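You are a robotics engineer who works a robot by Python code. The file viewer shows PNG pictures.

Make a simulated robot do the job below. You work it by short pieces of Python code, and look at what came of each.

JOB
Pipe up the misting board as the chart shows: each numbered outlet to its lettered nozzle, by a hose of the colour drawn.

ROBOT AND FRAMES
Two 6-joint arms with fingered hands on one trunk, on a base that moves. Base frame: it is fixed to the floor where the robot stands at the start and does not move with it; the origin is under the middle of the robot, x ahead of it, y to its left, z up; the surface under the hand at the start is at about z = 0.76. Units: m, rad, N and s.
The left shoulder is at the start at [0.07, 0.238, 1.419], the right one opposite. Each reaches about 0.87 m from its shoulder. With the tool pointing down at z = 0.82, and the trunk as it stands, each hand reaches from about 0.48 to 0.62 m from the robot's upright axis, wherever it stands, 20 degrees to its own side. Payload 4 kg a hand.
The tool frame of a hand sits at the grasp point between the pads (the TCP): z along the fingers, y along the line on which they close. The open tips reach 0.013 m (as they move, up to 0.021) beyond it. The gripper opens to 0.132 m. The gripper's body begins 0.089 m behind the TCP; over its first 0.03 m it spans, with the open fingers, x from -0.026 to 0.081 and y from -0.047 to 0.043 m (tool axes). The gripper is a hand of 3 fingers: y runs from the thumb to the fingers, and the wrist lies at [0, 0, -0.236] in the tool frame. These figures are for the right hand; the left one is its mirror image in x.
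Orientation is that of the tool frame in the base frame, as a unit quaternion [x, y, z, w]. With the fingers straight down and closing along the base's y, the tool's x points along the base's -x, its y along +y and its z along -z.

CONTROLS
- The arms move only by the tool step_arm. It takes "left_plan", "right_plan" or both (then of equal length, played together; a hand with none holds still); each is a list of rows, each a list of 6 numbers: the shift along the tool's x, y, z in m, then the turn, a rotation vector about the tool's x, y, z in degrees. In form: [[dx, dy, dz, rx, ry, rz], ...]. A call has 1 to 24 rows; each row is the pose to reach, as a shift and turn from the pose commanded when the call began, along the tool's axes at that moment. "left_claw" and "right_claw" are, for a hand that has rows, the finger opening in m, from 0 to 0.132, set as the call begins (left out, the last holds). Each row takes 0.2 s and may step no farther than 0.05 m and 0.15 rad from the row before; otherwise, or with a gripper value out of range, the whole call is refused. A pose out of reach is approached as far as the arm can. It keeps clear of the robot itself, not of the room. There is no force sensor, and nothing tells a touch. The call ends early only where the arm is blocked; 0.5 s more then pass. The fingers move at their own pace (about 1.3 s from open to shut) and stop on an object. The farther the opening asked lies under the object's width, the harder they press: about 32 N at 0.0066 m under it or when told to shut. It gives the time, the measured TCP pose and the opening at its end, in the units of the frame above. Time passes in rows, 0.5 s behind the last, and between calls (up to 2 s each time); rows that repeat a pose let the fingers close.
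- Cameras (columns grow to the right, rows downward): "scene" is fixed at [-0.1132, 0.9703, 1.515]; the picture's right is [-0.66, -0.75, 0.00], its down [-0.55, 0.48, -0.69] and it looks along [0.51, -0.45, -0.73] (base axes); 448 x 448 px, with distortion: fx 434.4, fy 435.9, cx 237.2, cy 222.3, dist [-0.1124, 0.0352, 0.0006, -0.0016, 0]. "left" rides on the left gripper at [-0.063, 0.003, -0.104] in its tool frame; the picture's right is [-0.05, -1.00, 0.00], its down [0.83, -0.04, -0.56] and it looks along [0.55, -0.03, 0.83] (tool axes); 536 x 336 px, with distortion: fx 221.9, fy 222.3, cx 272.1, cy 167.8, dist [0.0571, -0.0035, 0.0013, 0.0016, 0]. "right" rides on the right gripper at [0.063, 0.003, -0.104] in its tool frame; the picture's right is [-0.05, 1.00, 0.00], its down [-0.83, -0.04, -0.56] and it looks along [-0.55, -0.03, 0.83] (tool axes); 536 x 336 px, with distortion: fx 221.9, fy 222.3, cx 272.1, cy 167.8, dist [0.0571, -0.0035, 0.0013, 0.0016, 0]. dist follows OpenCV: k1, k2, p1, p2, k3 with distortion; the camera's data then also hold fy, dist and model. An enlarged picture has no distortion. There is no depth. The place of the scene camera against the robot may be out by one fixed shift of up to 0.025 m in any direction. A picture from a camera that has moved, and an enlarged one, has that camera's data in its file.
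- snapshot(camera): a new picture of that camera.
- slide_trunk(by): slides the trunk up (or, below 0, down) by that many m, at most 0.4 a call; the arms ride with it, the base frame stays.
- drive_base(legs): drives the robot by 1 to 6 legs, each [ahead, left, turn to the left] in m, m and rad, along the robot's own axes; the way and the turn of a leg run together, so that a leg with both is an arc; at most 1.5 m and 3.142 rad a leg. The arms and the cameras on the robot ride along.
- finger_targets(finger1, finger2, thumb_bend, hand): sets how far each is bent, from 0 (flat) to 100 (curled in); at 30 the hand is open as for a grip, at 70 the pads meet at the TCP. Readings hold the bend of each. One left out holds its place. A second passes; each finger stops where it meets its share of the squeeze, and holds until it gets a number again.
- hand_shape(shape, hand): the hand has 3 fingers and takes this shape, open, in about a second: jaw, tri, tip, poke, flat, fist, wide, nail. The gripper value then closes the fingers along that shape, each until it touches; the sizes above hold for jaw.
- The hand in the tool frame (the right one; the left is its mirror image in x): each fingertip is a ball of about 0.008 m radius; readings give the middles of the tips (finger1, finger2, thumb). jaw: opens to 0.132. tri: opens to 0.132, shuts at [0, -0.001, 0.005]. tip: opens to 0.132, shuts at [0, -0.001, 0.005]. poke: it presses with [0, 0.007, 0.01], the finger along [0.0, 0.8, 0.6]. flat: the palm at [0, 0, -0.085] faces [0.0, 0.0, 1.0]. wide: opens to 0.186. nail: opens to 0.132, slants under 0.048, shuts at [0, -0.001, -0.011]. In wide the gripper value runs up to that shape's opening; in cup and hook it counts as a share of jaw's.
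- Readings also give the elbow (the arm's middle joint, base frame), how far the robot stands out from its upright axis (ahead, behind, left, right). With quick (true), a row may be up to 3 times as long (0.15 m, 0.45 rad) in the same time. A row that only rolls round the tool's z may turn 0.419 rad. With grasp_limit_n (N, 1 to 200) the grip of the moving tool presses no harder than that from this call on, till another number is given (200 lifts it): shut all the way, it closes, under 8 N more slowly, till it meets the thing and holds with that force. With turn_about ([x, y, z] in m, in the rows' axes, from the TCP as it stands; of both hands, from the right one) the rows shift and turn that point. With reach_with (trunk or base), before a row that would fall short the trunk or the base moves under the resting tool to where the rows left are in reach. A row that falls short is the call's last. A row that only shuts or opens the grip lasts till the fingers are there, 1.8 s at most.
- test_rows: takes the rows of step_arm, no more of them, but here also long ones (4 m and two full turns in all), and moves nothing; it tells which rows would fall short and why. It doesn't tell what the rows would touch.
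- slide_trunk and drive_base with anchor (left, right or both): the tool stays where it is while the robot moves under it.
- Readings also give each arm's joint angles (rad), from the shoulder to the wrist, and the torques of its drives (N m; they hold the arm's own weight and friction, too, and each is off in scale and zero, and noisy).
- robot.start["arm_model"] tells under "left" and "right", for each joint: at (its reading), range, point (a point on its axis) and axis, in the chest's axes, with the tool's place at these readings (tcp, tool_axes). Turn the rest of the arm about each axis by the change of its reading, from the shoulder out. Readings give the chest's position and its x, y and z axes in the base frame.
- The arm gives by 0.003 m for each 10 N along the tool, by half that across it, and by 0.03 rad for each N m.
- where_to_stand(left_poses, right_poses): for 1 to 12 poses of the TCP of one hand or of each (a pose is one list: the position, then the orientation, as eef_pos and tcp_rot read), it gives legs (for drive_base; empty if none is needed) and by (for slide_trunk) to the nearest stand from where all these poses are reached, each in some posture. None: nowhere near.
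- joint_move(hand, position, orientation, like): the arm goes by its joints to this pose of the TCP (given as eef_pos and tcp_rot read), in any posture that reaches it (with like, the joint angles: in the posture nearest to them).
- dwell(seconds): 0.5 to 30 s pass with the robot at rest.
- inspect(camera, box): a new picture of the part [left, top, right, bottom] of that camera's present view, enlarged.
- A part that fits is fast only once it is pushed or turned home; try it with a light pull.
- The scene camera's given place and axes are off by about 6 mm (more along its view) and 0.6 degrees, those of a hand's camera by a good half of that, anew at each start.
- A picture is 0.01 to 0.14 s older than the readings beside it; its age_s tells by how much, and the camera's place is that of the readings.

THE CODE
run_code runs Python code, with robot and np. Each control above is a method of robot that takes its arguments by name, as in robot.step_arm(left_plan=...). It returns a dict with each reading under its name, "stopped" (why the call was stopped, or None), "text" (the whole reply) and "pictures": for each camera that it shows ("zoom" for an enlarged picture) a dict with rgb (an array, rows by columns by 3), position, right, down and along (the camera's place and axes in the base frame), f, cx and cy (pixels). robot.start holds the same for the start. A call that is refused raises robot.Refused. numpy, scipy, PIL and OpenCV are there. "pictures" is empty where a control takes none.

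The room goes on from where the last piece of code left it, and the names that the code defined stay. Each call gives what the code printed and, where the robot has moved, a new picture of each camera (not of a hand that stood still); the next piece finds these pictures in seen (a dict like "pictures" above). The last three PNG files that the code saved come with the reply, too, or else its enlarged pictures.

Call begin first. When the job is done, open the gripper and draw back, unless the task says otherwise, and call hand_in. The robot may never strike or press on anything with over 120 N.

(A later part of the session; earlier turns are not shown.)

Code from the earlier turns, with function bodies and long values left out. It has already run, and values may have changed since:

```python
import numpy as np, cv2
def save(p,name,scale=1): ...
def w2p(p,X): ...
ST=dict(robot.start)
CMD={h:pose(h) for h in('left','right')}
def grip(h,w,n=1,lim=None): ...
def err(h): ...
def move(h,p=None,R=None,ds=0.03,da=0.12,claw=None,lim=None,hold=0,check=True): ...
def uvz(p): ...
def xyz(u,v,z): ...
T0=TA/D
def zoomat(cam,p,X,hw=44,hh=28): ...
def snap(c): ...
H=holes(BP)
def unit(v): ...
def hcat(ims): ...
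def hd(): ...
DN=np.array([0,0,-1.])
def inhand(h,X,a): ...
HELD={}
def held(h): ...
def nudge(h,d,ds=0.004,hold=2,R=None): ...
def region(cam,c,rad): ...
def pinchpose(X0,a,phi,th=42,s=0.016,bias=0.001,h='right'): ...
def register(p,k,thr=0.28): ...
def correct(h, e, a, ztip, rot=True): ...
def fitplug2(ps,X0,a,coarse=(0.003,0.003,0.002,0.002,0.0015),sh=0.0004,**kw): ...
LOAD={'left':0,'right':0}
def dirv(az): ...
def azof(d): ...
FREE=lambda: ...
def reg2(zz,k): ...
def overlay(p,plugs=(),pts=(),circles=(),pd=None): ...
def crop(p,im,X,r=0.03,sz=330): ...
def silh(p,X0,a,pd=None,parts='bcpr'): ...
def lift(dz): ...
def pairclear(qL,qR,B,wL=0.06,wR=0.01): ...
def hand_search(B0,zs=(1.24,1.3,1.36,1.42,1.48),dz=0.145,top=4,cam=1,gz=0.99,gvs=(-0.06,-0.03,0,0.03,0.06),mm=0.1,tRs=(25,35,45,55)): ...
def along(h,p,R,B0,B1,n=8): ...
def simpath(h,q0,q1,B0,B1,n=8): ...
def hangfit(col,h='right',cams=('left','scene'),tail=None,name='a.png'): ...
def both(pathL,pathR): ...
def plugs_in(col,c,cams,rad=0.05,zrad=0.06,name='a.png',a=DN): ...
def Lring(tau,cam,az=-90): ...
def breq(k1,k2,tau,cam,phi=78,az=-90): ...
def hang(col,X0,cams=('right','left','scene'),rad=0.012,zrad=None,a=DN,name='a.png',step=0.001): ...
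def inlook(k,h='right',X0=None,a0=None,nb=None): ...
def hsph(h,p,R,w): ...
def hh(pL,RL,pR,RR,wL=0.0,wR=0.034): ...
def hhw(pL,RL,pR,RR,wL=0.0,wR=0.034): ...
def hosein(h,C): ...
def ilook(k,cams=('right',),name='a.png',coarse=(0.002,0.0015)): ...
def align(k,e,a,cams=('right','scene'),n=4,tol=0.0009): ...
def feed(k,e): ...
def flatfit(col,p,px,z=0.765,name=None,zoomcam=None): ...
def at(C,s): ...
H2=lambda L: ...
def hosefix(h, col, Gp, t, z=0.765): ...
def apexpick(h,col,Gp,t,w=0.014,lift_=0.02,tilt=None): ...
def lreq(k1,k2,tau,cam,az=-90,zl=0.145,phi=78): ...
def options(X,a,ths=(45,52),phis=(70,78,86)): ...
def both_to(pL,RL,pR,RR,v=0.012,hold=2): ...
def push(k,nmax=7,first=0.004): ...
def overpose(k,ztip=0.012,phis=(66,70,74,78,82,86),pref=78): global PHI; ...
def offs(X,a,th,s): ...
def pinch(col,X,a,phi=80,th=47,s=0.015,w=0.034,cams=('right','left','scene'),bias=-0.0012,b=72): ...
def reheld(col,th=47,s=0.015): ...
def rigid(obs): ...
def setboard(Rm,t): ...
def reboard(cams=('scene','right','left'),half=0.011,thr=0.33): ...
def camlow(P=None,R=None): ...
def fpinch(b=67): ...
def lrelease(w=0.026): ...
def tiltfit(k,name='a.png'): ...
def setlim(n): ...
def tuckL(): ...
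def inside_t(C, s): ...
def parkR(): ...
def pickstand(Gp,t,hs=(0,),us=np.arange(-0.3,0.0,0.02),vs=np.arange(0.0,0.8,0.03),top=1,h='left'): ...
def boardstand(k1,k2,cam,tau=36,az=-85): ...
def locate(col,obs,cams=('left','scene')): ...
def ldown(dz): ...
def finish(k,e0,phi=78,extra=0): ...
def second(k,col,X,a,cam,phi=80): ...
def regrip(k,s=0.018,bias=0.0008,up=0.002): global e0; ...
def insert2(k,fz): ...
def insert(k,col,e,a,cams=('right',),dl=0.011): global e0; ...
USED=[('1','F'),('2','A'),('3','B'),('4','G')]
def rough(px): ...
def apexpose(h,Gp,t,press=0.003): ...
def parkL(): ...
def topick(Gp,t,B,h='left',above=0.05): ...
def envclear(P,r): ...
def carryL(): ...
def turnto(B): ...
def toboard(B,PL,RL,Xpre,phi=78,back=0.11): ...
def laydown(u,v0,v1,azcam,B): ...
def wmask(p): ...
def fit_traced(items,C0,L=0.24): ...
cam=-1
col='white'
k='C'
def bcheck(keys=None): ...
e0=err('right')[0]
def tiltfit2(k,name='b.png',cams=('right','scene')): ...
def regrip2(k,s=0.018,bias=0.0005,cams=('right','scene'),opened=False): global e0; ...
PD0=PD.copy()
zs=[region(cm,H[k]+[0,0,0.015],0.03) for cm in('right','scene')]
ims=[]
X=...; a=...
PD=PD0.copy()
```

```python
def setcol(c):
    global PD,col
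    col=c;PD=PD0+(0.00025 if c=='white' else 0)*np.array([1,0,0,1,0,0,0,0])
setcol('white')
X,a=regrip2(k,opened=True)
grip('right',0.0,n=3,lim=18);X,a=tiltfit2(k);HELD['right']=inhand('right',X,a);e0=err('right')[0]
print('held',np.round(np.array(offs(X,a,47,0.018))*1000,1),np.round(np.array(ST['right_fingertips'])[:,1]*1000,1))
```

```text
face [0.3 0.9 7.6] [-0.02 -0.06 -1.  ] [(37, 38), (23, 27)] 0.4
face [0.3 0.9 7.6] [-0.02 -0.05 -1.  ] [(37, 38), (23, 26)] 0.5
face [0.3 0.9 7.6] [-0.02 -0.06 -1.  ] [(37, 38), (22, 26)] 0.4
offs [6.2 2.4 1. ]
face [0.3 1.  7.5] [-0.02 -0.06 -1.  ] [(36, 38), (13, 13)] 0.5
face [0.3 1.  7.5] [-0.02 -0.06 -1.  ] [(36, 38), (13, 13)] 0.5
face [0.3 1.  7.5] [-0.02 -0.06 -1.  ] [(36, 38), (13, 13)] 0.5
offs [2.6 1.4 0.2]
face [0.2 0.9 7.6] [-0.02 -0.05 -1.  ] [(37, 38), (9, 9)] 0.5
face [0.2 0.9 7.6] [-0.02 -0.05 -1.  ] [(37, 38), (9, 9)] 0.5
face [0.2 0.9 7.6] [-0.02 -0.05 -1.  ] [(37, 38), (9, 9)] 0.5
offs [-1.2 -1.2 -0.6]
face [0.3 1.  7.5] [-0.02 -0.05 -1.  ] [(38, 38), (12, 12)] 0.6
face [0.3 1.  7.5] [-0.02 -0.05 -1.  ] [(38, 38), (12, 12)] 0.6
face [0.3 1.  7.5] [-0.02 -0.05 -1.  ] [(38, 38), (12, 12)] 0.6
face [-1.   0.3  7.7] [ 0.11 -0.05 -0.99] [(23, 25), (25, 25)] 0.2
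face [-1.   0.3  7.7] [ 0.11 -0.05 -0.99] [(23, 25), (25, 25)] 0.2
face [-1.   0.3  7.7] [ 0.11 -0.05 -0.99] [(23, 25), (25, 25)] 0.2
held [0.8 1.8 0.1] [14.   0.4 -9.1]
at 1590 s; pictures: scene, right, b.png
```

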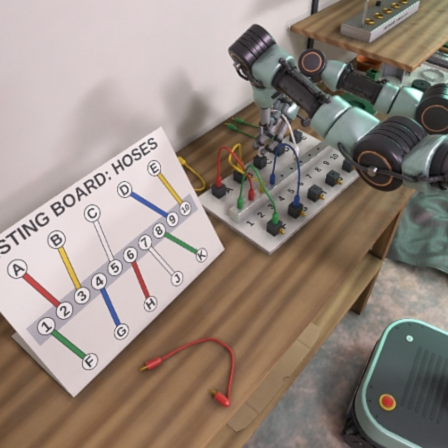

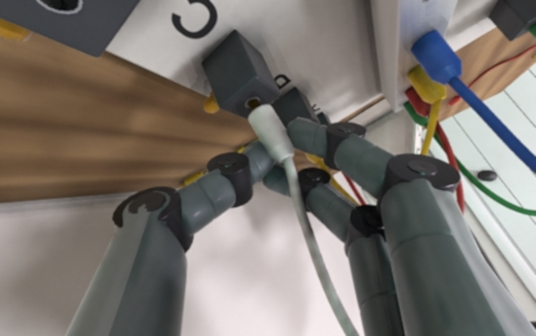

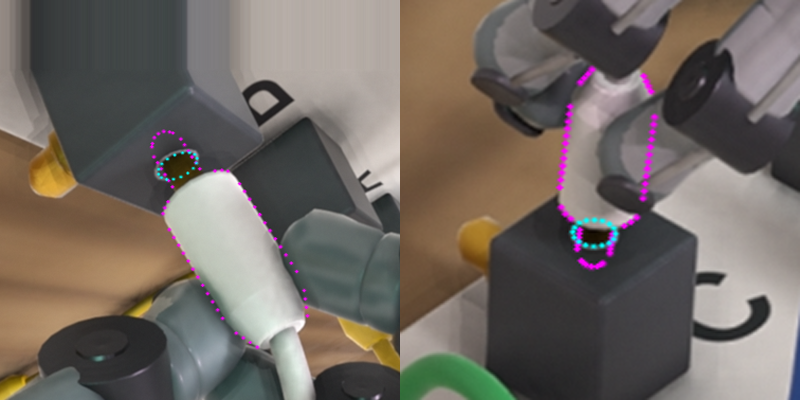

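```python
nudge('right',xyz(0.0015,-0.0005,0),hold=1)
fz=push(k,nmax=5,first=0.006);print(fz)
```

```text
6: face 7.4 off 0.2 axis [ 0.09 -0.  ] [(24, 24)] - slip -1.1 err [-0.4  0.9  2.9] tq [15.5  1.6  1.   3.4]
9: face 6.0 off 0.4 axis [ 0.07 -0.03] [(24, 24)] - slip -2.4 err [0.3 1.2 3.7] tq [14.7  1.8  1.2  1.7]
12: face 6.3 off 0.1 axis [ 0.05 -0.03] [(27, 27)] - slip -2.9 err [0.8 2.2 6.5] tq [12.2  0.8  1.4  1.5]
15: face 5.9 off 0.4 axis [ 0.04 -0.03] [(25, 25)] D slip -3.2 err [1.9 1.5 8.3] tq [10.8  1.4  0.8  0.3]
18: face 3.5 off 0.3 axis [0.03 0.  ] [(22, 23)] D slip -9.0 err [1.4 3.9 4.2] tq [13.3  2.7  1.   2. ]
0.0035283543986140975
at 1595 s; pictures: scene, right, a.png
```

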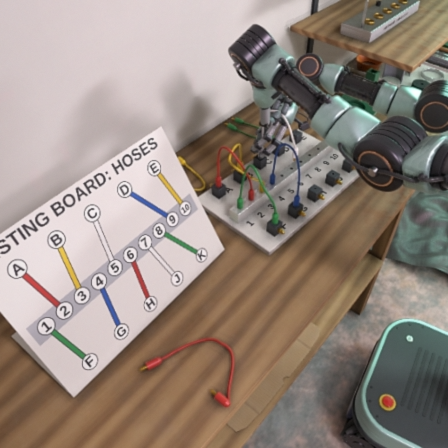

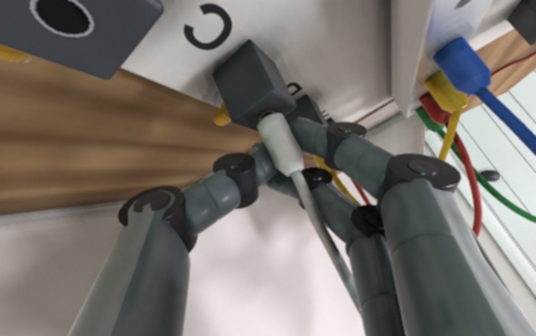

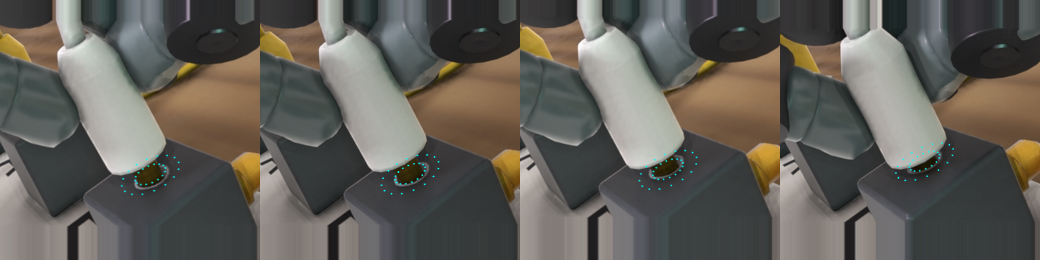

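```python
nudge('right',[0,0,0.005],ds=0.003,hold=0);grip('right',0.032,n=3,lim=18);nudge('right',xyz(0,-0.004,0.005),ds=0.003,hold=3)
X,a=regrip2(k,opened=True,bias=0.0015)
```

```text
face [-0.2 -0.2  5.6] [ 0.02  0.02 -1.  ] [(38, 38), (6, 9)] 0.1
face [-0.2 -0.2  5.6] [ 0.02  0.02 -1.  ] [(38, 38), (6, 9)] 0.1
face [-0.2 -0.1  5.6] [ 0.02  0.02 -1.  ] [(38, 38), (5, 7)] 0.1
offs [ 1.7 -7.4 -3.8]
face [-0.1 -0.7  4. ] [ 0.02  0.02 -1.  ] [(38, 38), (14, 16)] 0.6
face [-0.1 -0.7  4. ] [ 0.02  0.02 -1.  ] [(38, 38), (14, 15)] 0.6
face [-0.1 -0.7  4. ] [ 0.02  0.02 -1.  ] [(38, 38), (14, 15)] 0.6
offs [ 0.9  1.9 -1.2]
at 1601 s; pictures: scene, right, b.png
```

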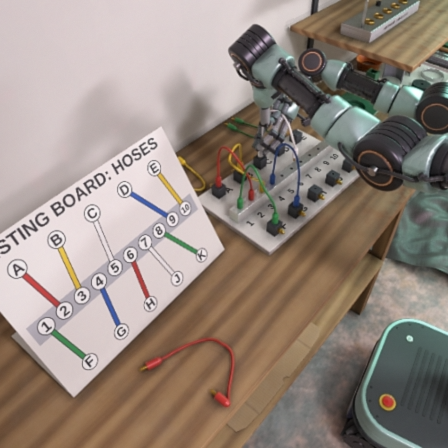

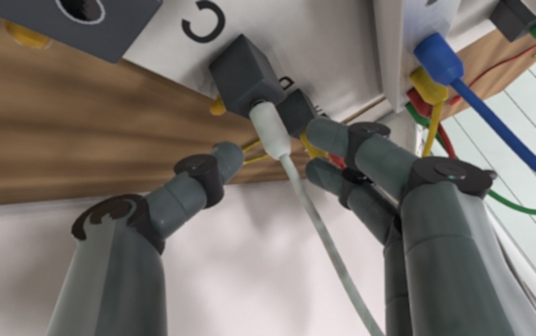

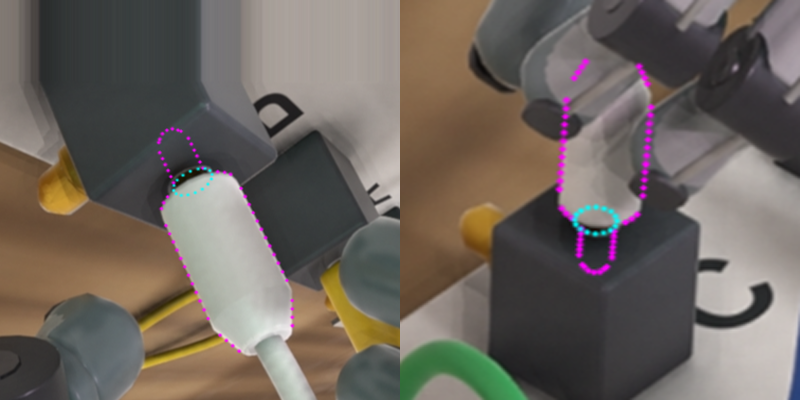

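```python
grip('right',0.0,n=3,lim=20);X,a=tiltfit2(k);HELD['right']=inhand('right',X,a);e0=err('right')[0]
print('held',np.round(np.array(offs(X,a,47,0.018))*1000,1),np.round(np.array(ST['right_fingertips'])[:,1]*1000,1),np.round(uvz(CMD['left'][0]),3))
fz=push(k,nmax=4,first=0.006);print(fz)
```

```text
face [-0.3 -0.6  4.1] [ 0.05 -0.01 -1.  ] [(18, 21), (26, 26)] 0.7
face [-0.3 -0.7  4. ] [ 0.05 -0.01 -1.  ] [(18, 20), (26, 26)] 0.7
face [-0.3 -0.7  3.9] [ 0.06 -0.01 -1.  ] [(18, 20), (26, 26)] 0.8
held [1.8 4.  0.2] [14.1  0.7 -9.4] [0.53  0.234 0.947]
6: face 4.5 off 0.5 axis [0.06 0.05] [(24, 24)] - slip -1.4 err [1.  0.  3.1] tq [14.   1.2  1.   1.8]
9: face 3.4 off 1.1 axis [0.06 0.03] [(24, 25)] - slip -2.5 err [0.4 0.3 3.6] tq [12.   1.2  1.1  1.2]
12: face 2.4 off 0.4 axis [ 0.04 -0.  ] [(25, 26)] - slip -2.0 err [1.7 1.5 7. ] tq [10.2  1.2  1.4 -0.1]
15: face 0.8 off 0.6 axis [0.04 0.02] [(23, 24)] D slip -4.0 err [1.6 0.7 5.4] tq [10.7  0.9  1.3  0.7]
0.0007697065457296093
at 1606 s; pictures: scene, right, b.png, a.png
```

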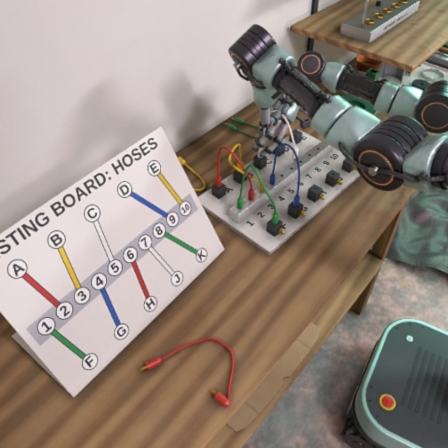

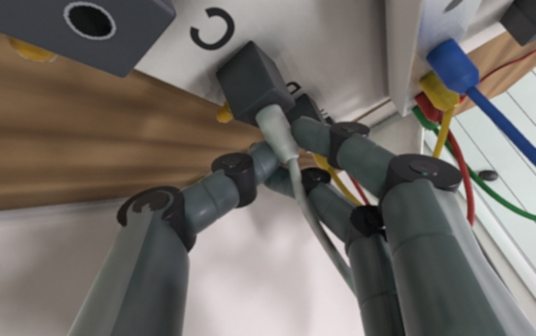

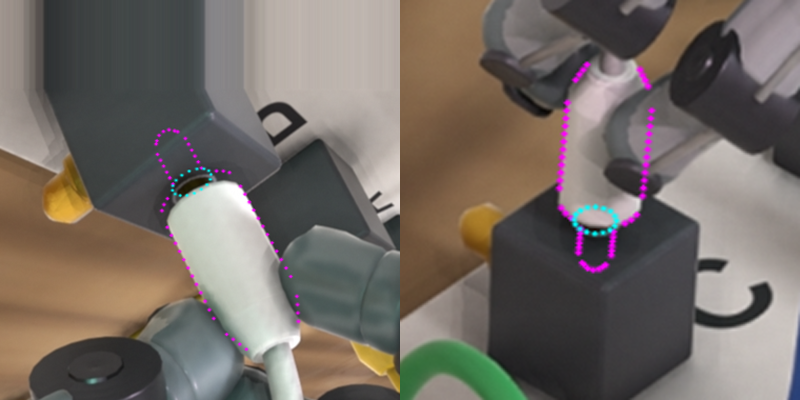

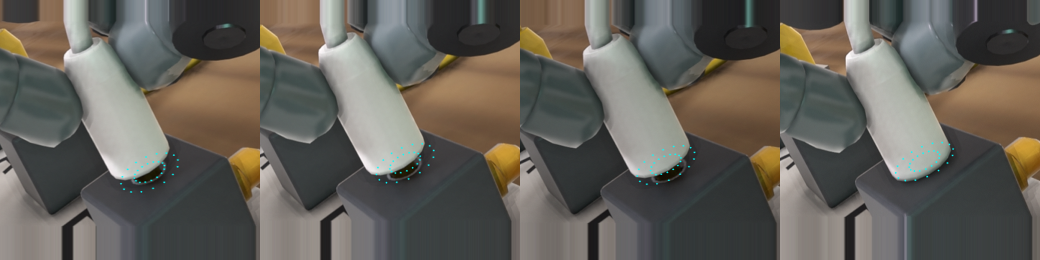

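```python
ff=finish(k,e0,phi=PHI);print(ff)
z=region('scene',xyz(0.53,0.25,0.87),0.11);save(z,'b.png',1.5)
```

```text
pull face 1.8 off 0.4 axis [0.05 0.06] [(25, 26)] - slip -2.0 err [ 0.6  1.4 -3. ] tq [24.2 -0.8  1.4  7.8]
free face 2.2 off 0.1 axis [0.04 0.06] [(38, 38)] 5 slip 22.3 err [-0.8  0.1 -1.2] tq [17.9  1.9  1.   4. ]
0.002191403223465782
at 1615 s; pictures: scene, right, a.png, b.png
```

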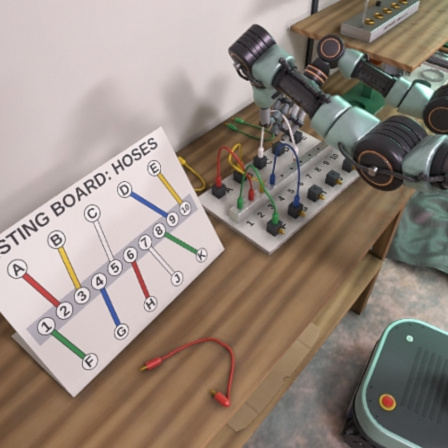

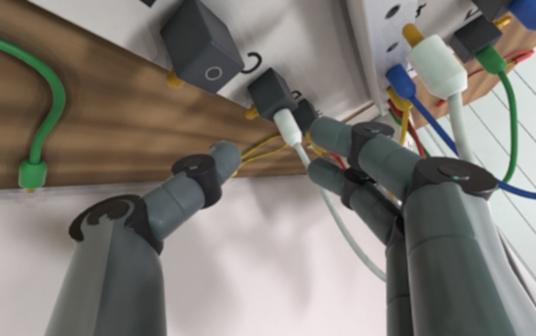

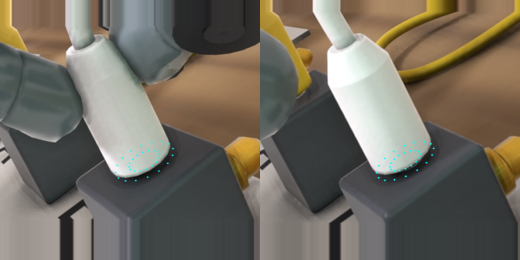

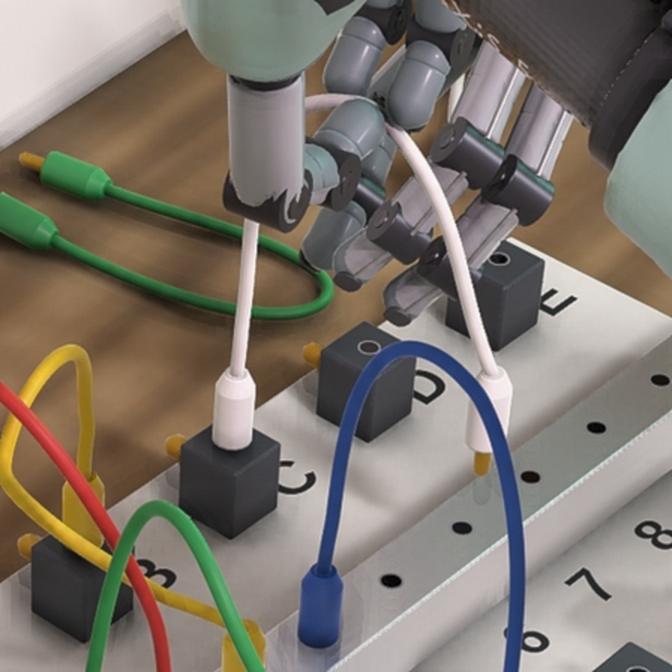

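```python
USED.pop()
pp,R=pinchpose(H[k]+[0,0,0.002],DN,T0+PHI,46,0.018,0.001);f=dirv(PHI)
move('right',pp-0.025*f+[0,0,0.004],R,ds=0.012,claw=0.032,check=False);move('right',pp,R,ds=0.006,hold=3,check=False)
X,a=regrip2(k,opened=True,bias=0.0015)
```

```text
face [-0.8  0.1  0.5] [ 0.01  0.   -1.  ] [(38, 38), (8, 10)] 0.8
face [-0.8  0.   0.5] [ 0.01  0.   -1.  ] [(38, 38), (8, 9)] 0.8
face [-0.8  0.   0.5] [ 0.01  0.   -1.  ] [(38, 38), (7, 11)] 0.8
offs [ 1.5 -0.2 -2. ]
at 1618 s; pictures: scene, right, b.png
```

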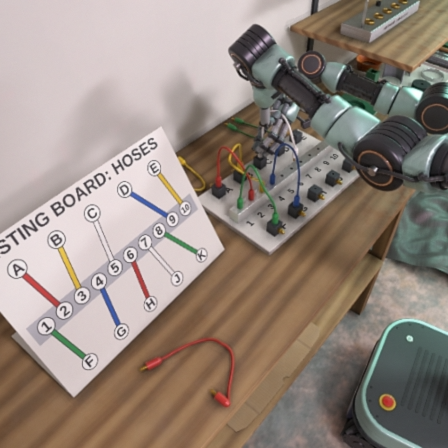

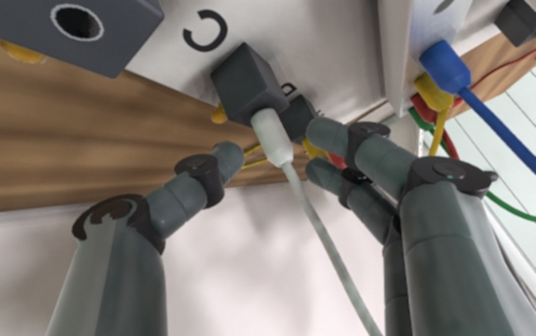

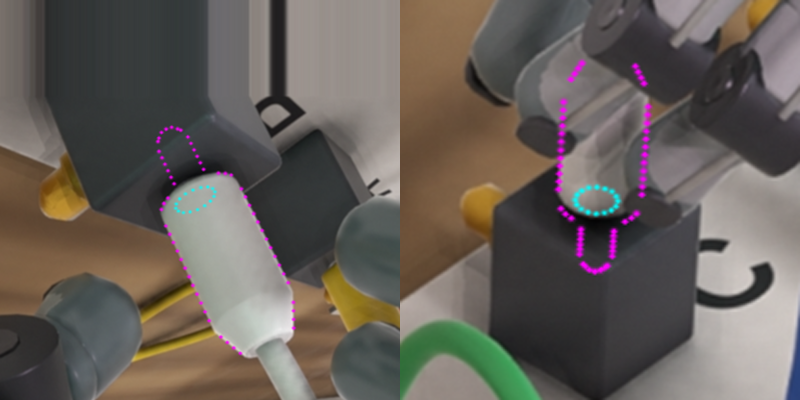

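```python
def foot(k,cam='right',r=0.016):
    p=snap(cam);uv=w2p(p,H[k]);d=(H[k]-p['position'])@p['along'];hh_=max(28,int(p['f']*r/d));z=zoomat(cam,p,H[k],int(hh_*1.6) if cam!='scene' else 37,hh_ if cam!='scene' else 37)
    im=crop(z,z['rgb'],H[k],r,300);im=(255*(im/255.)**0.6).astype(np.uint8);return im[::-1,::-1] if cam=='right' else im
ims=[foot(k)]
grip('right',0.0,n=3,lim=22);X,a=tiltfit2(k);HELD['right']=inhand('right',X,a);e0=err('right')[0];print(np.round(uvz(e0)*1000,1),np.round(ST['right_joint torques'][:4],1))
for d in(0.007,0.004,0.003):
    nudge('right',[0,0,-d],ds=0.002,hold=2);inlook(k,X0=H[k],a0=DN);ims.append(foot(k))
save(hcat(ims),'a.png')
```

```text
face [-0.9  0.1  0.5] [ 0.03  0.02 -1.  ] [(25, 25), (12, 17)] 0.9
face [-0.9  0.1  0.5] [ 0.03  0.02 -1.  ] [(25, 25), (12, 17)] 0.9
face [-0.4  1.5  2.9] [ 0.15  0.31 -0.94] [(21, 25), (8, 18)] 2.3
[ 0.3 -0.5 -1.7] [18.5  0.6  1.2  4.8]
face 2.6 off 0.3 axis [0.04 0.04] [(22, 22)] D slip -2.8 err [ 1.3 -0.4  4. ] tq [14.8  1.6  0.8  2.2]
face 1.8 off 0.3 axis [0.05 0.03] [(21, 21)] D slip -3.1 err [2.  0.2 6.8] tq [11.2  1.6  1.2  1. ]
face 0.4 off 0.4 axis [0.05 0.02] [(22, 22)] D slip -3.2 err [1.6 0.8 7.9] tq [10.   1.7  1.  -0. ]
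at 1623 s; pictures: scene, right, b.png, a.png
```

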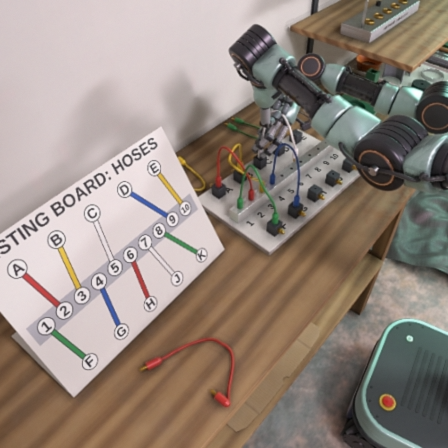

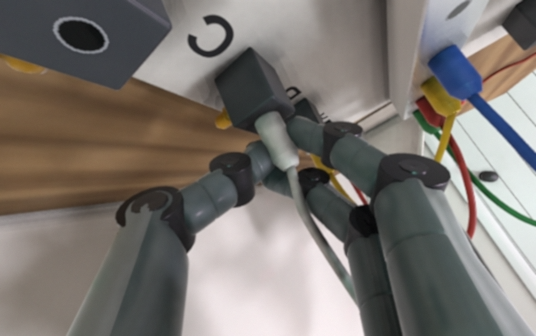

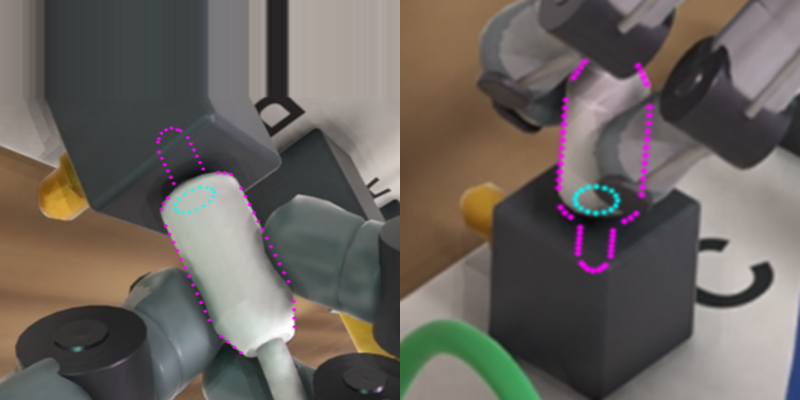

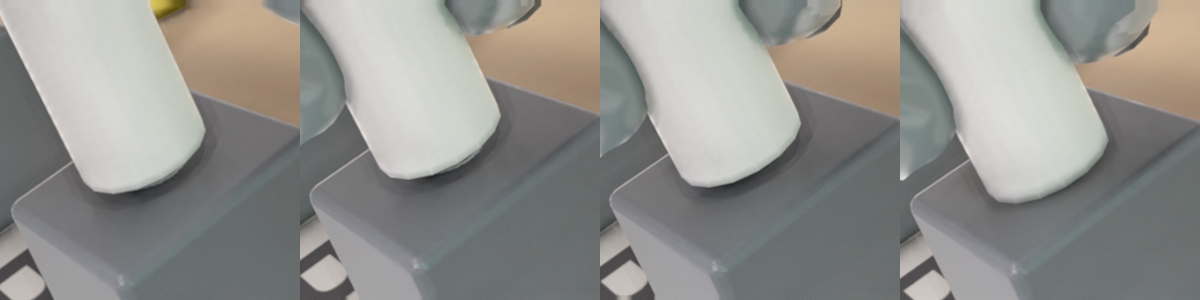

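```python
ims=[]
nudge('right',[0,0,-0.003],ds=0.002,hold=3);inlook(k,X0=H[k],a0=DN);ims.append(foot(k))
for i in range(3):
    ez=err('right')[0][2];nudge('right',[0,0,(ez+0.0005) if i==0 else 0.002],ds=0.003,hold=2);inlook(k,X0=H[k],a0=DN);ims.append(foot(k))
save(hcat(ims),'a.png')
```

```text
face -0.4 off 0.1 axis [ 0.02 -0.  ] [(22, 22)] D slip -4.6 err [4.1 0.6 8.7] tq [ 7.6  1.8  0.9 -1.4]
face 0.3 off 0.4 axis [0.04 0.04] [(20, 20)] D slip -5.4 err [ 2.2  0.3 -0.6] tq [14.7  0.4  1.4  3.3]
face 0.2 off 0.4 axis [0.04 0.04] [(18, 18)] D slip -5.0 err [ 1.8 -0.  -2.2] tq [15.8  0.6  1.2  3.9]
face 0.5 off 0.7 axis [0.03 0.02] [(19, 19)] D slip -5.2 err [ 1.4  0.  -3.5] tq [18.1 -0.2  0.9  5.1]
at 1627 s; pictures: scene, a.png
```

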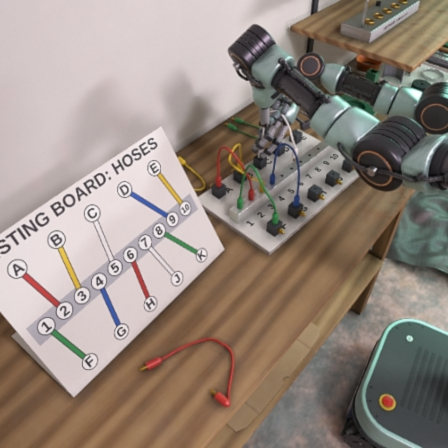

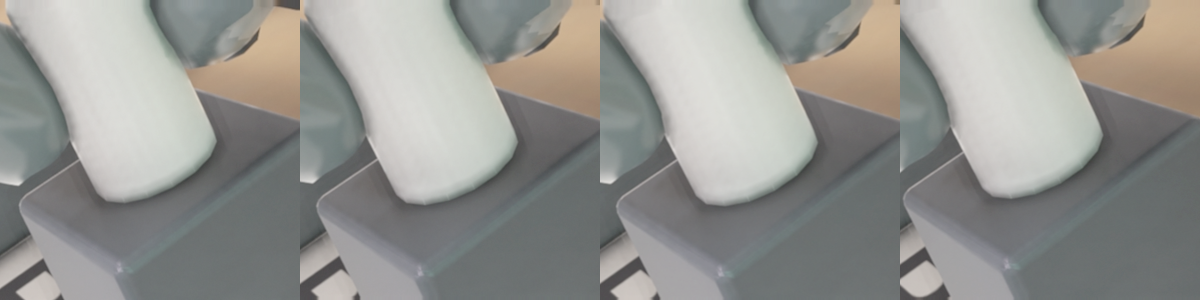

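```python
ims=[]
for i in range(2):
    nudge('right',[0,0,0.002],ds=0.003,hold=2);fz,_,_=inlook(k,X0=H[k],a0=DN);ims.append(foot(k))
    if fz>0.0011 or ST['right_joint torques'][0]>21.5:break
save(hcat(ims),'a.png')
```

```text
face 0.8 off 1.0 axis [0.04 0.02] [(18, 18)] D slip -5.1 err [ 1.1 -0.1 -5. ] tq [20.  -0.1  0.9  6.2]
face 0.9 off 1.0 axis [0.05 0.04] [(20, 20)] D slip -4.5 err [ 1.1  0.8 -6.3] tq [21.2 -0.3  0.9  6.4]
at 1628 s; pictures: scene, a.png
```

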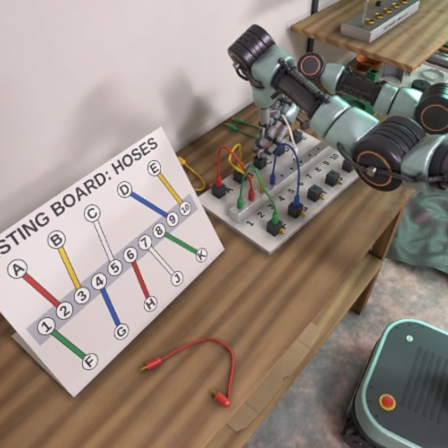

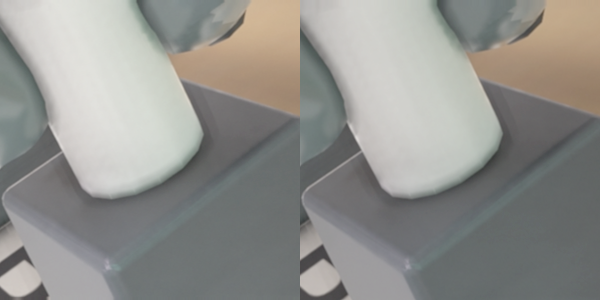

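```python
def letgo(k,phi):
    ez=err('right')[0][2];nudge('right',[0,0,ez-0.004],ds=0.003,hold=1);nudge('right',[0,0,0.003],ds=0.003,hold=0)
    grip('right',0.034,n=3,lim=14);f=dirv(phi);dz=max(0.004,0.819-camlow());nudge('right',[0,0,dz],ds=0.005,hold=1)
    nudge('right',-0.025*f+[0,0,0.008],ds=0.01,hold=1);assert np.linalg.norm(err('right')[0])<0.005,'held back'
    i1=foot(k);nudge('right',-0.035*f+[0,0,0.012],ds=0.015,hold=2)
    print('free',end=' ');ff,a,im=inlook(k,X0=H[k],a0=DN);save(hcat([i1,foot(k),foot(k,'scene')]),'a.png');USED.append((k,));return ff
letgo(k,PHI);bcheck()
```

```text
free face 0.2 off 0.4 axis [0.05 0.08] [(38, 38)] 5 slip 19.9 err [-0.5  0.6 -1.1] tq [17.8  2.3  1.2  4.2]
{'5': [-0.1, -0.1], '6': [0.0, -0.1], '7': [-0.3, 0.1], '8': [-0.1, 0.1], '9': [-0.1, 0.0], 'H': [-0.4, 0.0], 'J': [-0.2, 0.0]}
at 1638 s; pictures: scene, right, a.png, s.png
```

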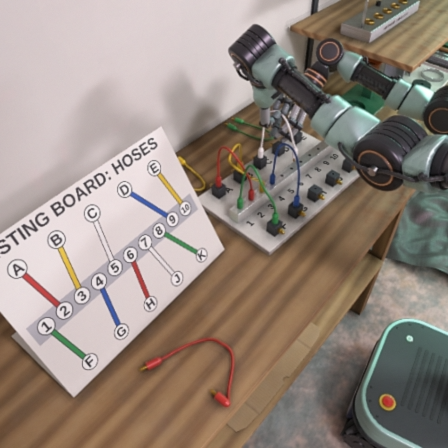

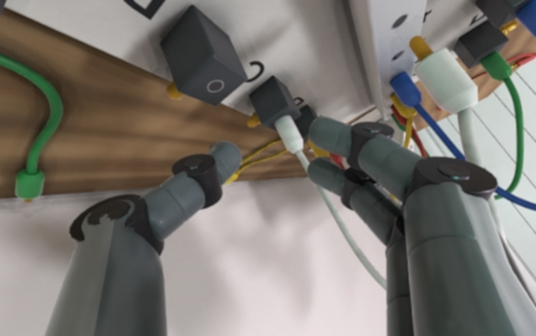

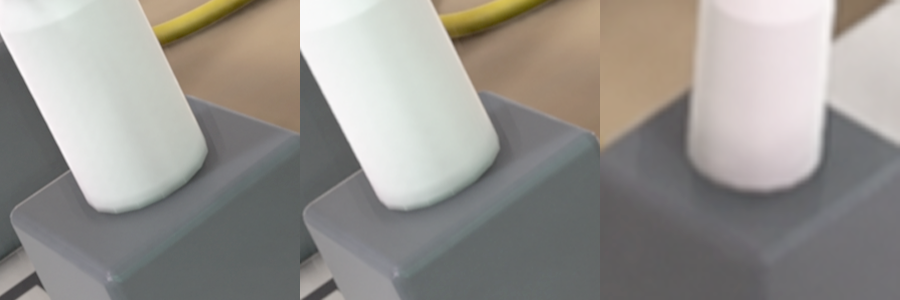

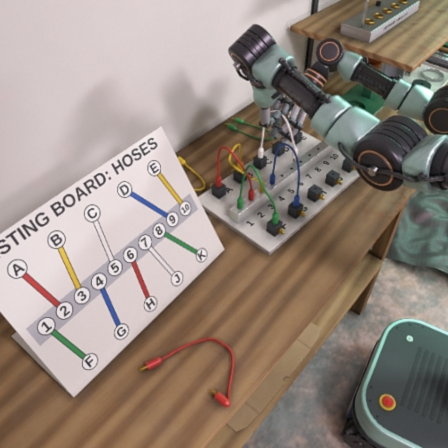

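```python
X,a=hang('white',xyz(0.484,0.224,0.839),cams=('right','left','scene'),rad=0.008,name='a.png');options(X,a)
print(uvz(CMD['right'][0]))
```

```text
plug [0.4837 0.2251 0.837 ] [ 0.004 -0.013 -1.   ] 0.61 ([(47, 56), (32, 32), (29, 52)], [[-1.2, 1.2], [-1.4, -0.9]])
rel L [-0.048 -0.009 -0.11 ]
45 {70: (0.051, 0.34), 78: (0.048, 0.36), 86: (0.043, 0.3)}
52 {70: (0.057, 0.43), 78: (0.055, 0.45), 86: (0.053, 0.38)}
[0.5636 0.1883 0.8506]
at 1638 s; pictures: a.png
```

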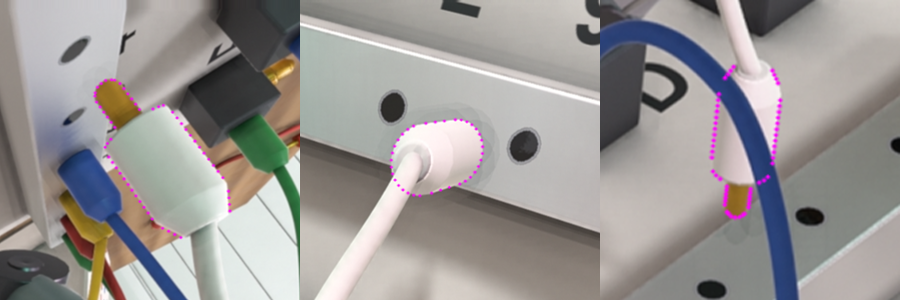

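```python
k='5'
e,a=second(k,col,X,a,cam)
```

```text
plug [0.4847 0.2257 0.8369] [-0.005 -0.009 -1.   ] 0.72 ([(53, 57), (31, 32)], [[-1.4, -0.1]])
plug [0.4866 0.226  0.8371] [-0.007 -0.02  -1.   ] 0.96 ([(52, 55)], [])
fwd/along/side [1.3 1.  0.2] by first fit [ 0.6  1.2 -1.6]
plug [0.4884 0.225  0.836 ] [-0.023 -0.025 -0.999] 0.98 ([(41, 42)], [])
held [1.2 0.4 0.3] angle 48 [  9.1  25.3 -15.4]
plug [0.489  0.2237 0.8365] [-0.003 -0.024 -1.   ] 0.92 ([(39, 41)], [])
held [0.7 0.2 0.5] angle 48 [  7.8  25.3 -15.1]
phi 82 margin 0.26
plug [0.4858 0.2725 0.8331] [ 0.     0.004 -1.   ] 0.97 ([(41, 42)], [])
held [0.6 0.5 0.5] angle 47 [  7.8  25.3 -15.1]
tip-hole mm [ 0.07  0.75 13.5 ] axis [-0.     0.002 -1.   ] [(38, 40)] [[0.84, 1.7, 1.0]]
at 1652 s; pictures: scene, right, left, b.png, a.png
```

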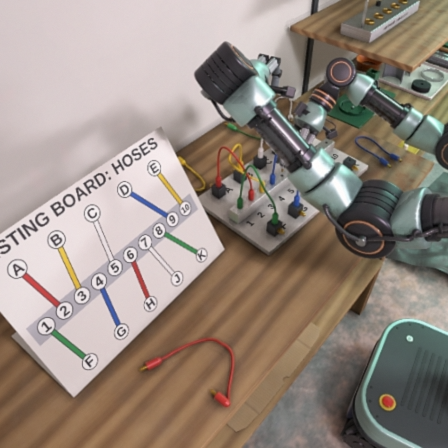

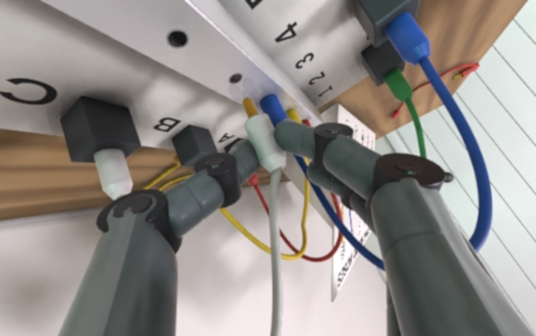

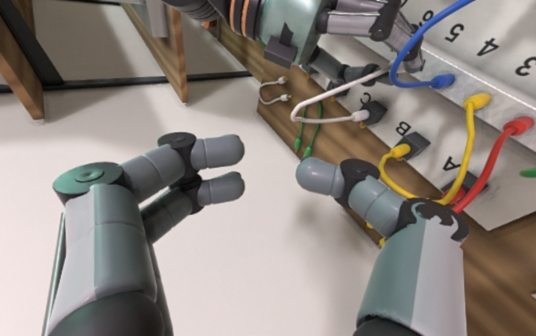

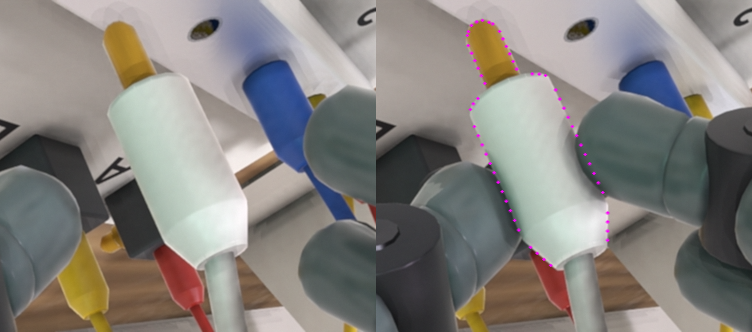

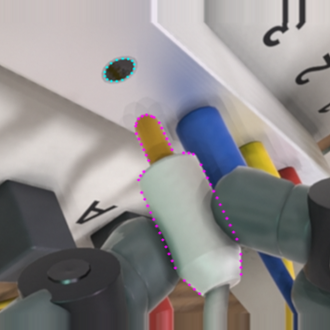

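```python
def start(k,e,a,cams=('right',),dl=0.011):
    global e0
    correct('right',e,a,0.004);ldown(dl);e,a=ilook(k,cams,name='b.png');e,a,ok=align(k,e,a,cams)
    if not ok:return False
    e0=err('right')[0];fz,a=feed(k,e);ldown(dl)
    if not(fz<0.0118 and np.linalg.norm(a[:2])<0.3):return False
    nudge('right',[0,0,-max(0.002,fz-0.0045)],ds=0.002,hold=1);fz,a,im=inlook(k);save(im,'a.png')
    return fz<0.009 and np.linalg.norm(a[:2])<0.3
ok=start(k,e,a);print(ok)
if ok:X,a=regrip(k,bias=0.0012)
```

```text
tip-hole mm [-0.71 -0.15  2.75] axis [-0.015 -0.025 -1.   ] [(40, 41)] [[0.77, 0.8, 1.0]]
face 10.7 off 0.0 axis [0.03 0.04] [(22, 23)] 6 slip -0.1 err [ 0.7  1.3 -0.1] tq [14.1  0.4  1.   3.3]
face 2.7 off 0.9 axis [-0.14 -0.21] [(19, 23)] 6 slip -5.0 err [-0.1 -0.2 -1.5] tq [12.6 -0.2  1.   3.6]
True
face [-0.3  0.3  4.5] [-0.04 -0.01 -1.  ] [(37, 38)] 0.5
offs [ 1.   1.1 -3.2]
plug [0.4871 0.2736 0.812 ] [-0.042 -0.021 -0.999] ([(37, 38)], []) 
offs [3.5 1.1 2. ]
plug [0.4871 0.273  0.8112] [-0.034  0.005 -0.999] ([(36, 38)], []) 
face [-0.2  0.3  4.1] [-0.   -0.1  -0.99] [(22, 22)] 0.3
held [-0.3 -0.1  1.4] [11.7 -0.5 -8.2]
at 1664 s; pictures: scene, right, a.png, b.png
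```

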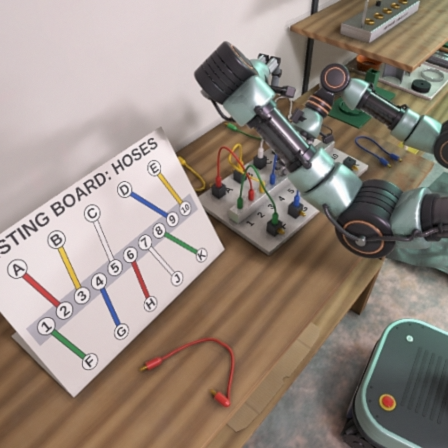

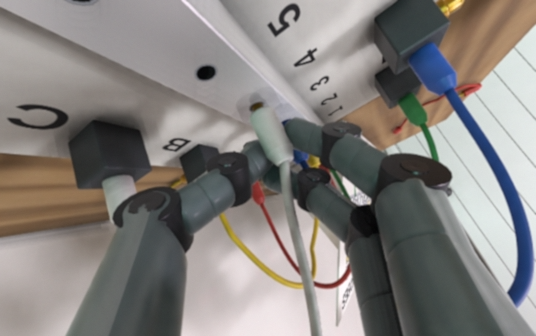

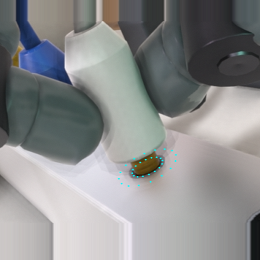

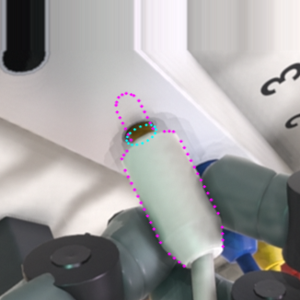

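```python
def press(k,nmax=7,first=0.006):
    ims=[];z0=CMD['right'][0][2];a=DN;n=0
    for i in range(nmax):
        nudge('right',np.r_[a[:2]*0.008,-(first if i==0 else 0.003)],ds=0.002,hold=2)
        print(round((z0-CMD['right'][0][2])*1000),end=': ');fz,a,im=inlook(k,a0=None);ims.append(foot(k));ez=err('right')[0][2]
        X_,a_=held('right');slip=H[k][2]+max(fz,0)-X_[2]
        n+=fz<0.001
        if n>=2 or (n and ez>0.008) or np.linalg.norm(a[:2])>0.22 or slip>0.008 or ez>0.011:break
    save(hcat(ims[-4:]),'a.png');return fz
fz=press(k);print(fz,camlow())
```

```text
6: face 5.4 off 0.2 axis [ 0.02 -0.1 ] [(18, 20)] 6 slip -1.7 err [0.8 1.2 2.4] tq [11.7  0.5  1.2  2.4]
9: face 3.5 off 0.8 axis [0.1  0.01] [(27, 30)] 6 slip -2.4 err [1.2 1.6 4. ] tq [9.  1.8 0.9 1.2]
12: face 1.8 off 1.0 axis [ 0.12 -0.03] [(16, 20)] 6 slip -1.6 err [-0.2  4.7  3.9] tq [9.6 3.4 0.8 1.2]
15: face 2.1 off 0.8 axis [-0.09 -0.21] [(27, 27)] 6 slip -8.1 err [0.5 6.  3.6] tq [10.1  4.8  0.7  2.3]
0.0020820778973075216 0.8343197111051762
at 1668 s; pictures: scene, right, a.png
```

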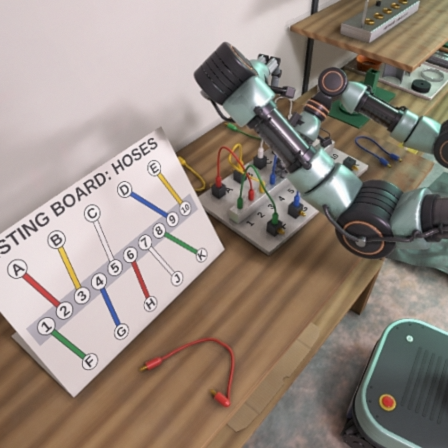

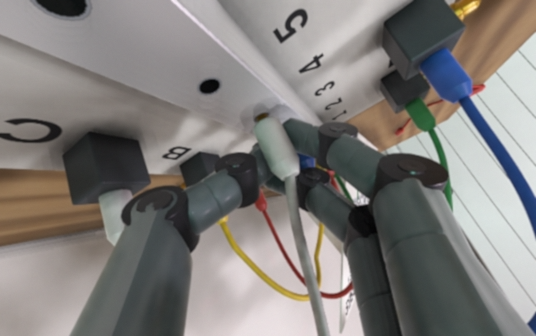

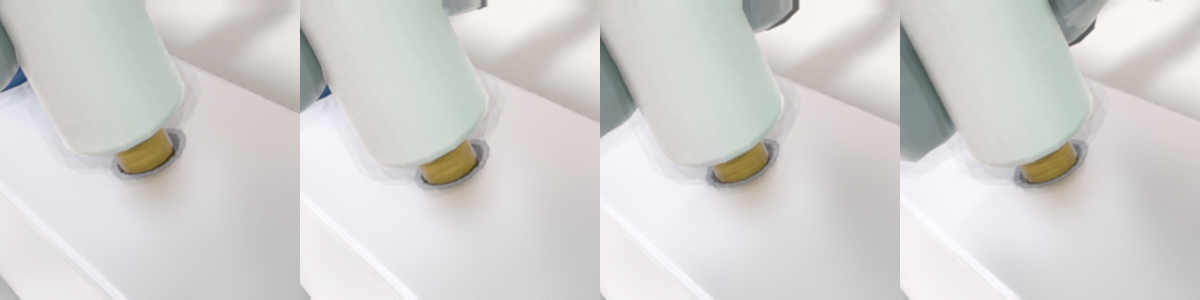

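```python
def regrip3(k,s=0.018,bias=0.002,fz=0.004,lim=22,cams=('right',)):
    global e0
    ee=err('right')[0];nudge('right',[0,0,max(0.002,ee[2])],hold=0);grip('right',0.032,n=3,lim=18)
    pp,R=pinchpose(H[k]+[0,0,fz],DN,T0+PHI,46,s,bias)
    if LOAD['left'] and hh(*CMD['left'],pp,R,wR=0.032)<0.004:print('tight',hh(*CMD['left'],pp,R,wR=0.032))
    move('right',pp,R,ds=0.004,da=0.05,hold=3,check=False);f=dirv(PHI);sd=np.cross(DN,f)
    for i in range(4):
        X,a=tiltfit(k,'b.png') if len(cams)==1 else tiltfit2(k,cams=cams)
        o=offs(X,a,47,s);print('offs',np.round(np.array(o)*1000,1))
        if i==3 or(abs(o[0]-bias)<0.0008 and abs(o[1])<0.002 and abs(o[2])<0.002):break
        nudge('right',0.75*(f*(o[0]-bias)+a*o[1]+sd*o[2]*0.8),ds=0.003,hold=3)
    grip('right',0.0,n=3,lim=lim);HELD['right']=inhand('right',X,a);e0=err('right')[0]
    print('tips',np.round(np.array(ST['right_fingertips'])[:,1]*1000,1),'e0',np.round(uvz(e0)*1000,1));return X,a
X,a=regrip3(k)
```

```text
face [ 0.  -0.   4.4] [ 0.02  0.03 -1.  ] [(37, 38)] 0.1
offs [ 0.4 -2.3 -2.2]
face [-1.6 -0.2  3.7] [ 0.02  0.02 -1.  ] [(38, 38)] 1.5
offs [ 1.  -0.  -2.7]
face [-0.5  0.5  3.8] [ 0.01  0.02 -1.  ] [(38, 38)] 0.8
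offs [3.8 0.5 0.8]
face [-0.7 -1.5  5.1] [ 0.01  0.   -1.  ] [(38, 38)] 1.6
offs [ 0.4 -0.7  2. ]
tips [ 10.9  -2.1 -11.8] e0 [ 1.9 -0.3 -1.6]
at 1678 s; pictures: scene, right, b.png
```

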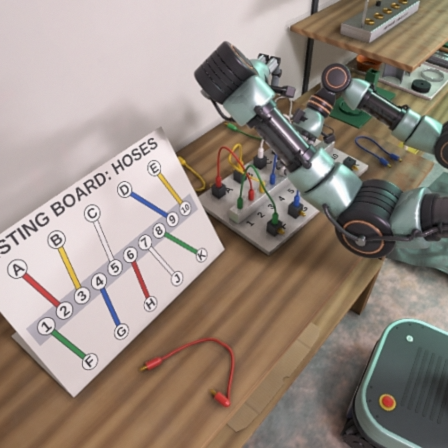

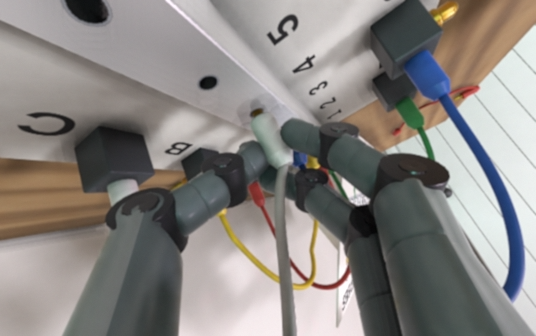

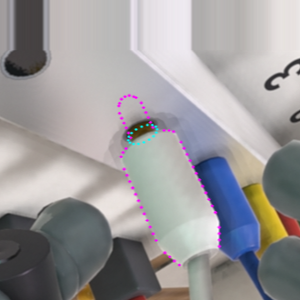

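```python
fz=press(k,nmax=5,first=0.007);print(fz,camlow())
```

```text
7: face 3.7 off 0.8 axis [0.13 0.  ] [(18, 20)] 6 slip -2.5 err [0.2 1.1 3.9] tq [10.4  0.3  0.9  1.3]
10: face 3.8 off 0.8 axis [0.13 0.02] [(19, 20)] 6 slip -2.7 err [-0.2  0.8  6.5] tq [9.4 1.3 1.1 0.6]
13: face 3.5 off 0.7 axis [0.12 0.03] [(17, 19)] 6 slip -2.7 err [-0.4  1.4  8.2] tq [ 7.7  1.5  1.1 -0.4]
16: face 2.7 off 0.7 axis [0.13 0.09] [(20, 22)] 6 slip -3.9 err [-0.3  0.5  9.3] tq [ 6.9  1.7  1.5 -1.2]
19: face -0.2 off 0.5 axis [-0.01 -0.2 ] [(16, 16)] 6 slip -1.9 err [-0.5 -0.3  8.6] tq [ 7.8  1.4  1.3 -0.8]
-0.00020198386688197179 0.8347197111051762
at 1683 s; pictures: scene, right, a.png
```

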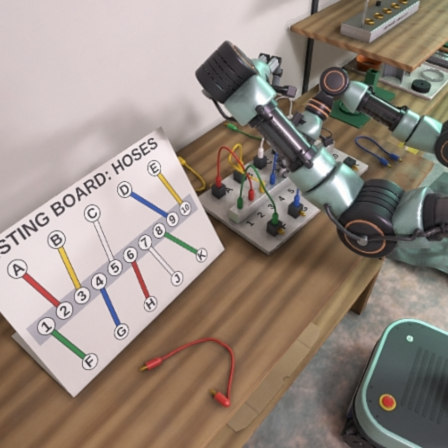

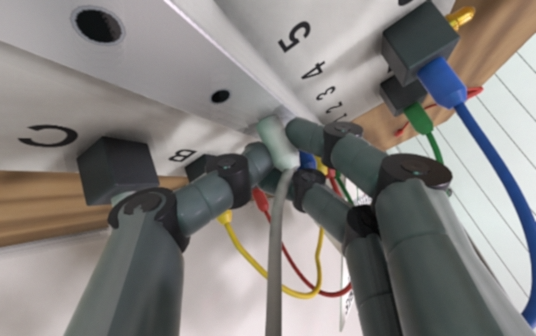

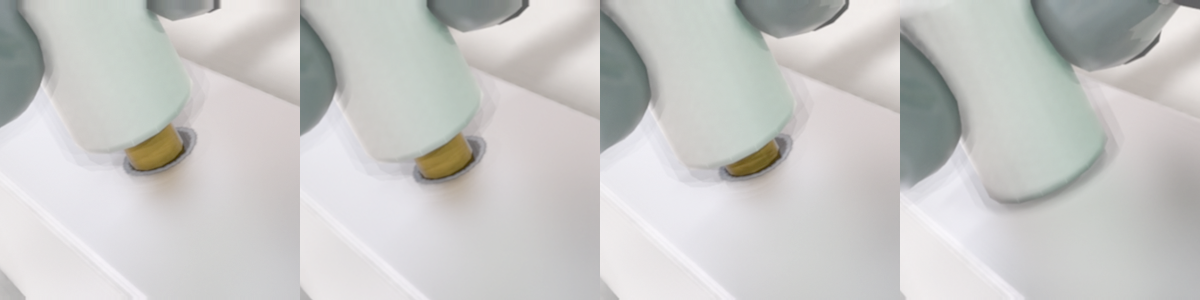

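```python
def pulltest(k,extra=0.0015):
    ims=[]
    if extra:nudge('right',[0,0,-extra],ds=0.002,hold=2);ims.append(foot(k))
    nudge('right',[0,0,err('right')[0][2]+0.001],ds=0.003,hold=2);inlook(k,X0=H[k],a0=DN)
    for i in range(3):
        if err('right')[0][2]<-0.0048:break
        nudge('right',[0,0,0.0025],ds=0.003,hold=2)
    fz,_,_=inlook(k,X0=H[k],a0=DN);ims.append(foot(k));save(hcat(ims),'b.png');return fz
fp=pulltest(k);ff=letgo(k,PHI)
```

```text
face -1.3 off 0.9 axis [-0.16 -0.45] [(14, 15)] 6 slip -4.4 err [-0.3  0.4 -0.7] tq [15.5 -2.2  0.9  4.3]
face -0.2 off 0.2 axis [-0.03 -0.16] [(16, 17)] 6 slip -0.5 err [-0.8 -0.1 -5.1] tq [21.2 -2.4  0.9  7.2]
free face 1.2 off 0.1 axis [0.05 0.1 ] [(36, 38)] 6 slip 18.7 err [-1.3  0.9 -1.2] tq [15.4  0.8  1.2  3.9]
at 1693 s; pictures: scene, right, b.png, a.png
```

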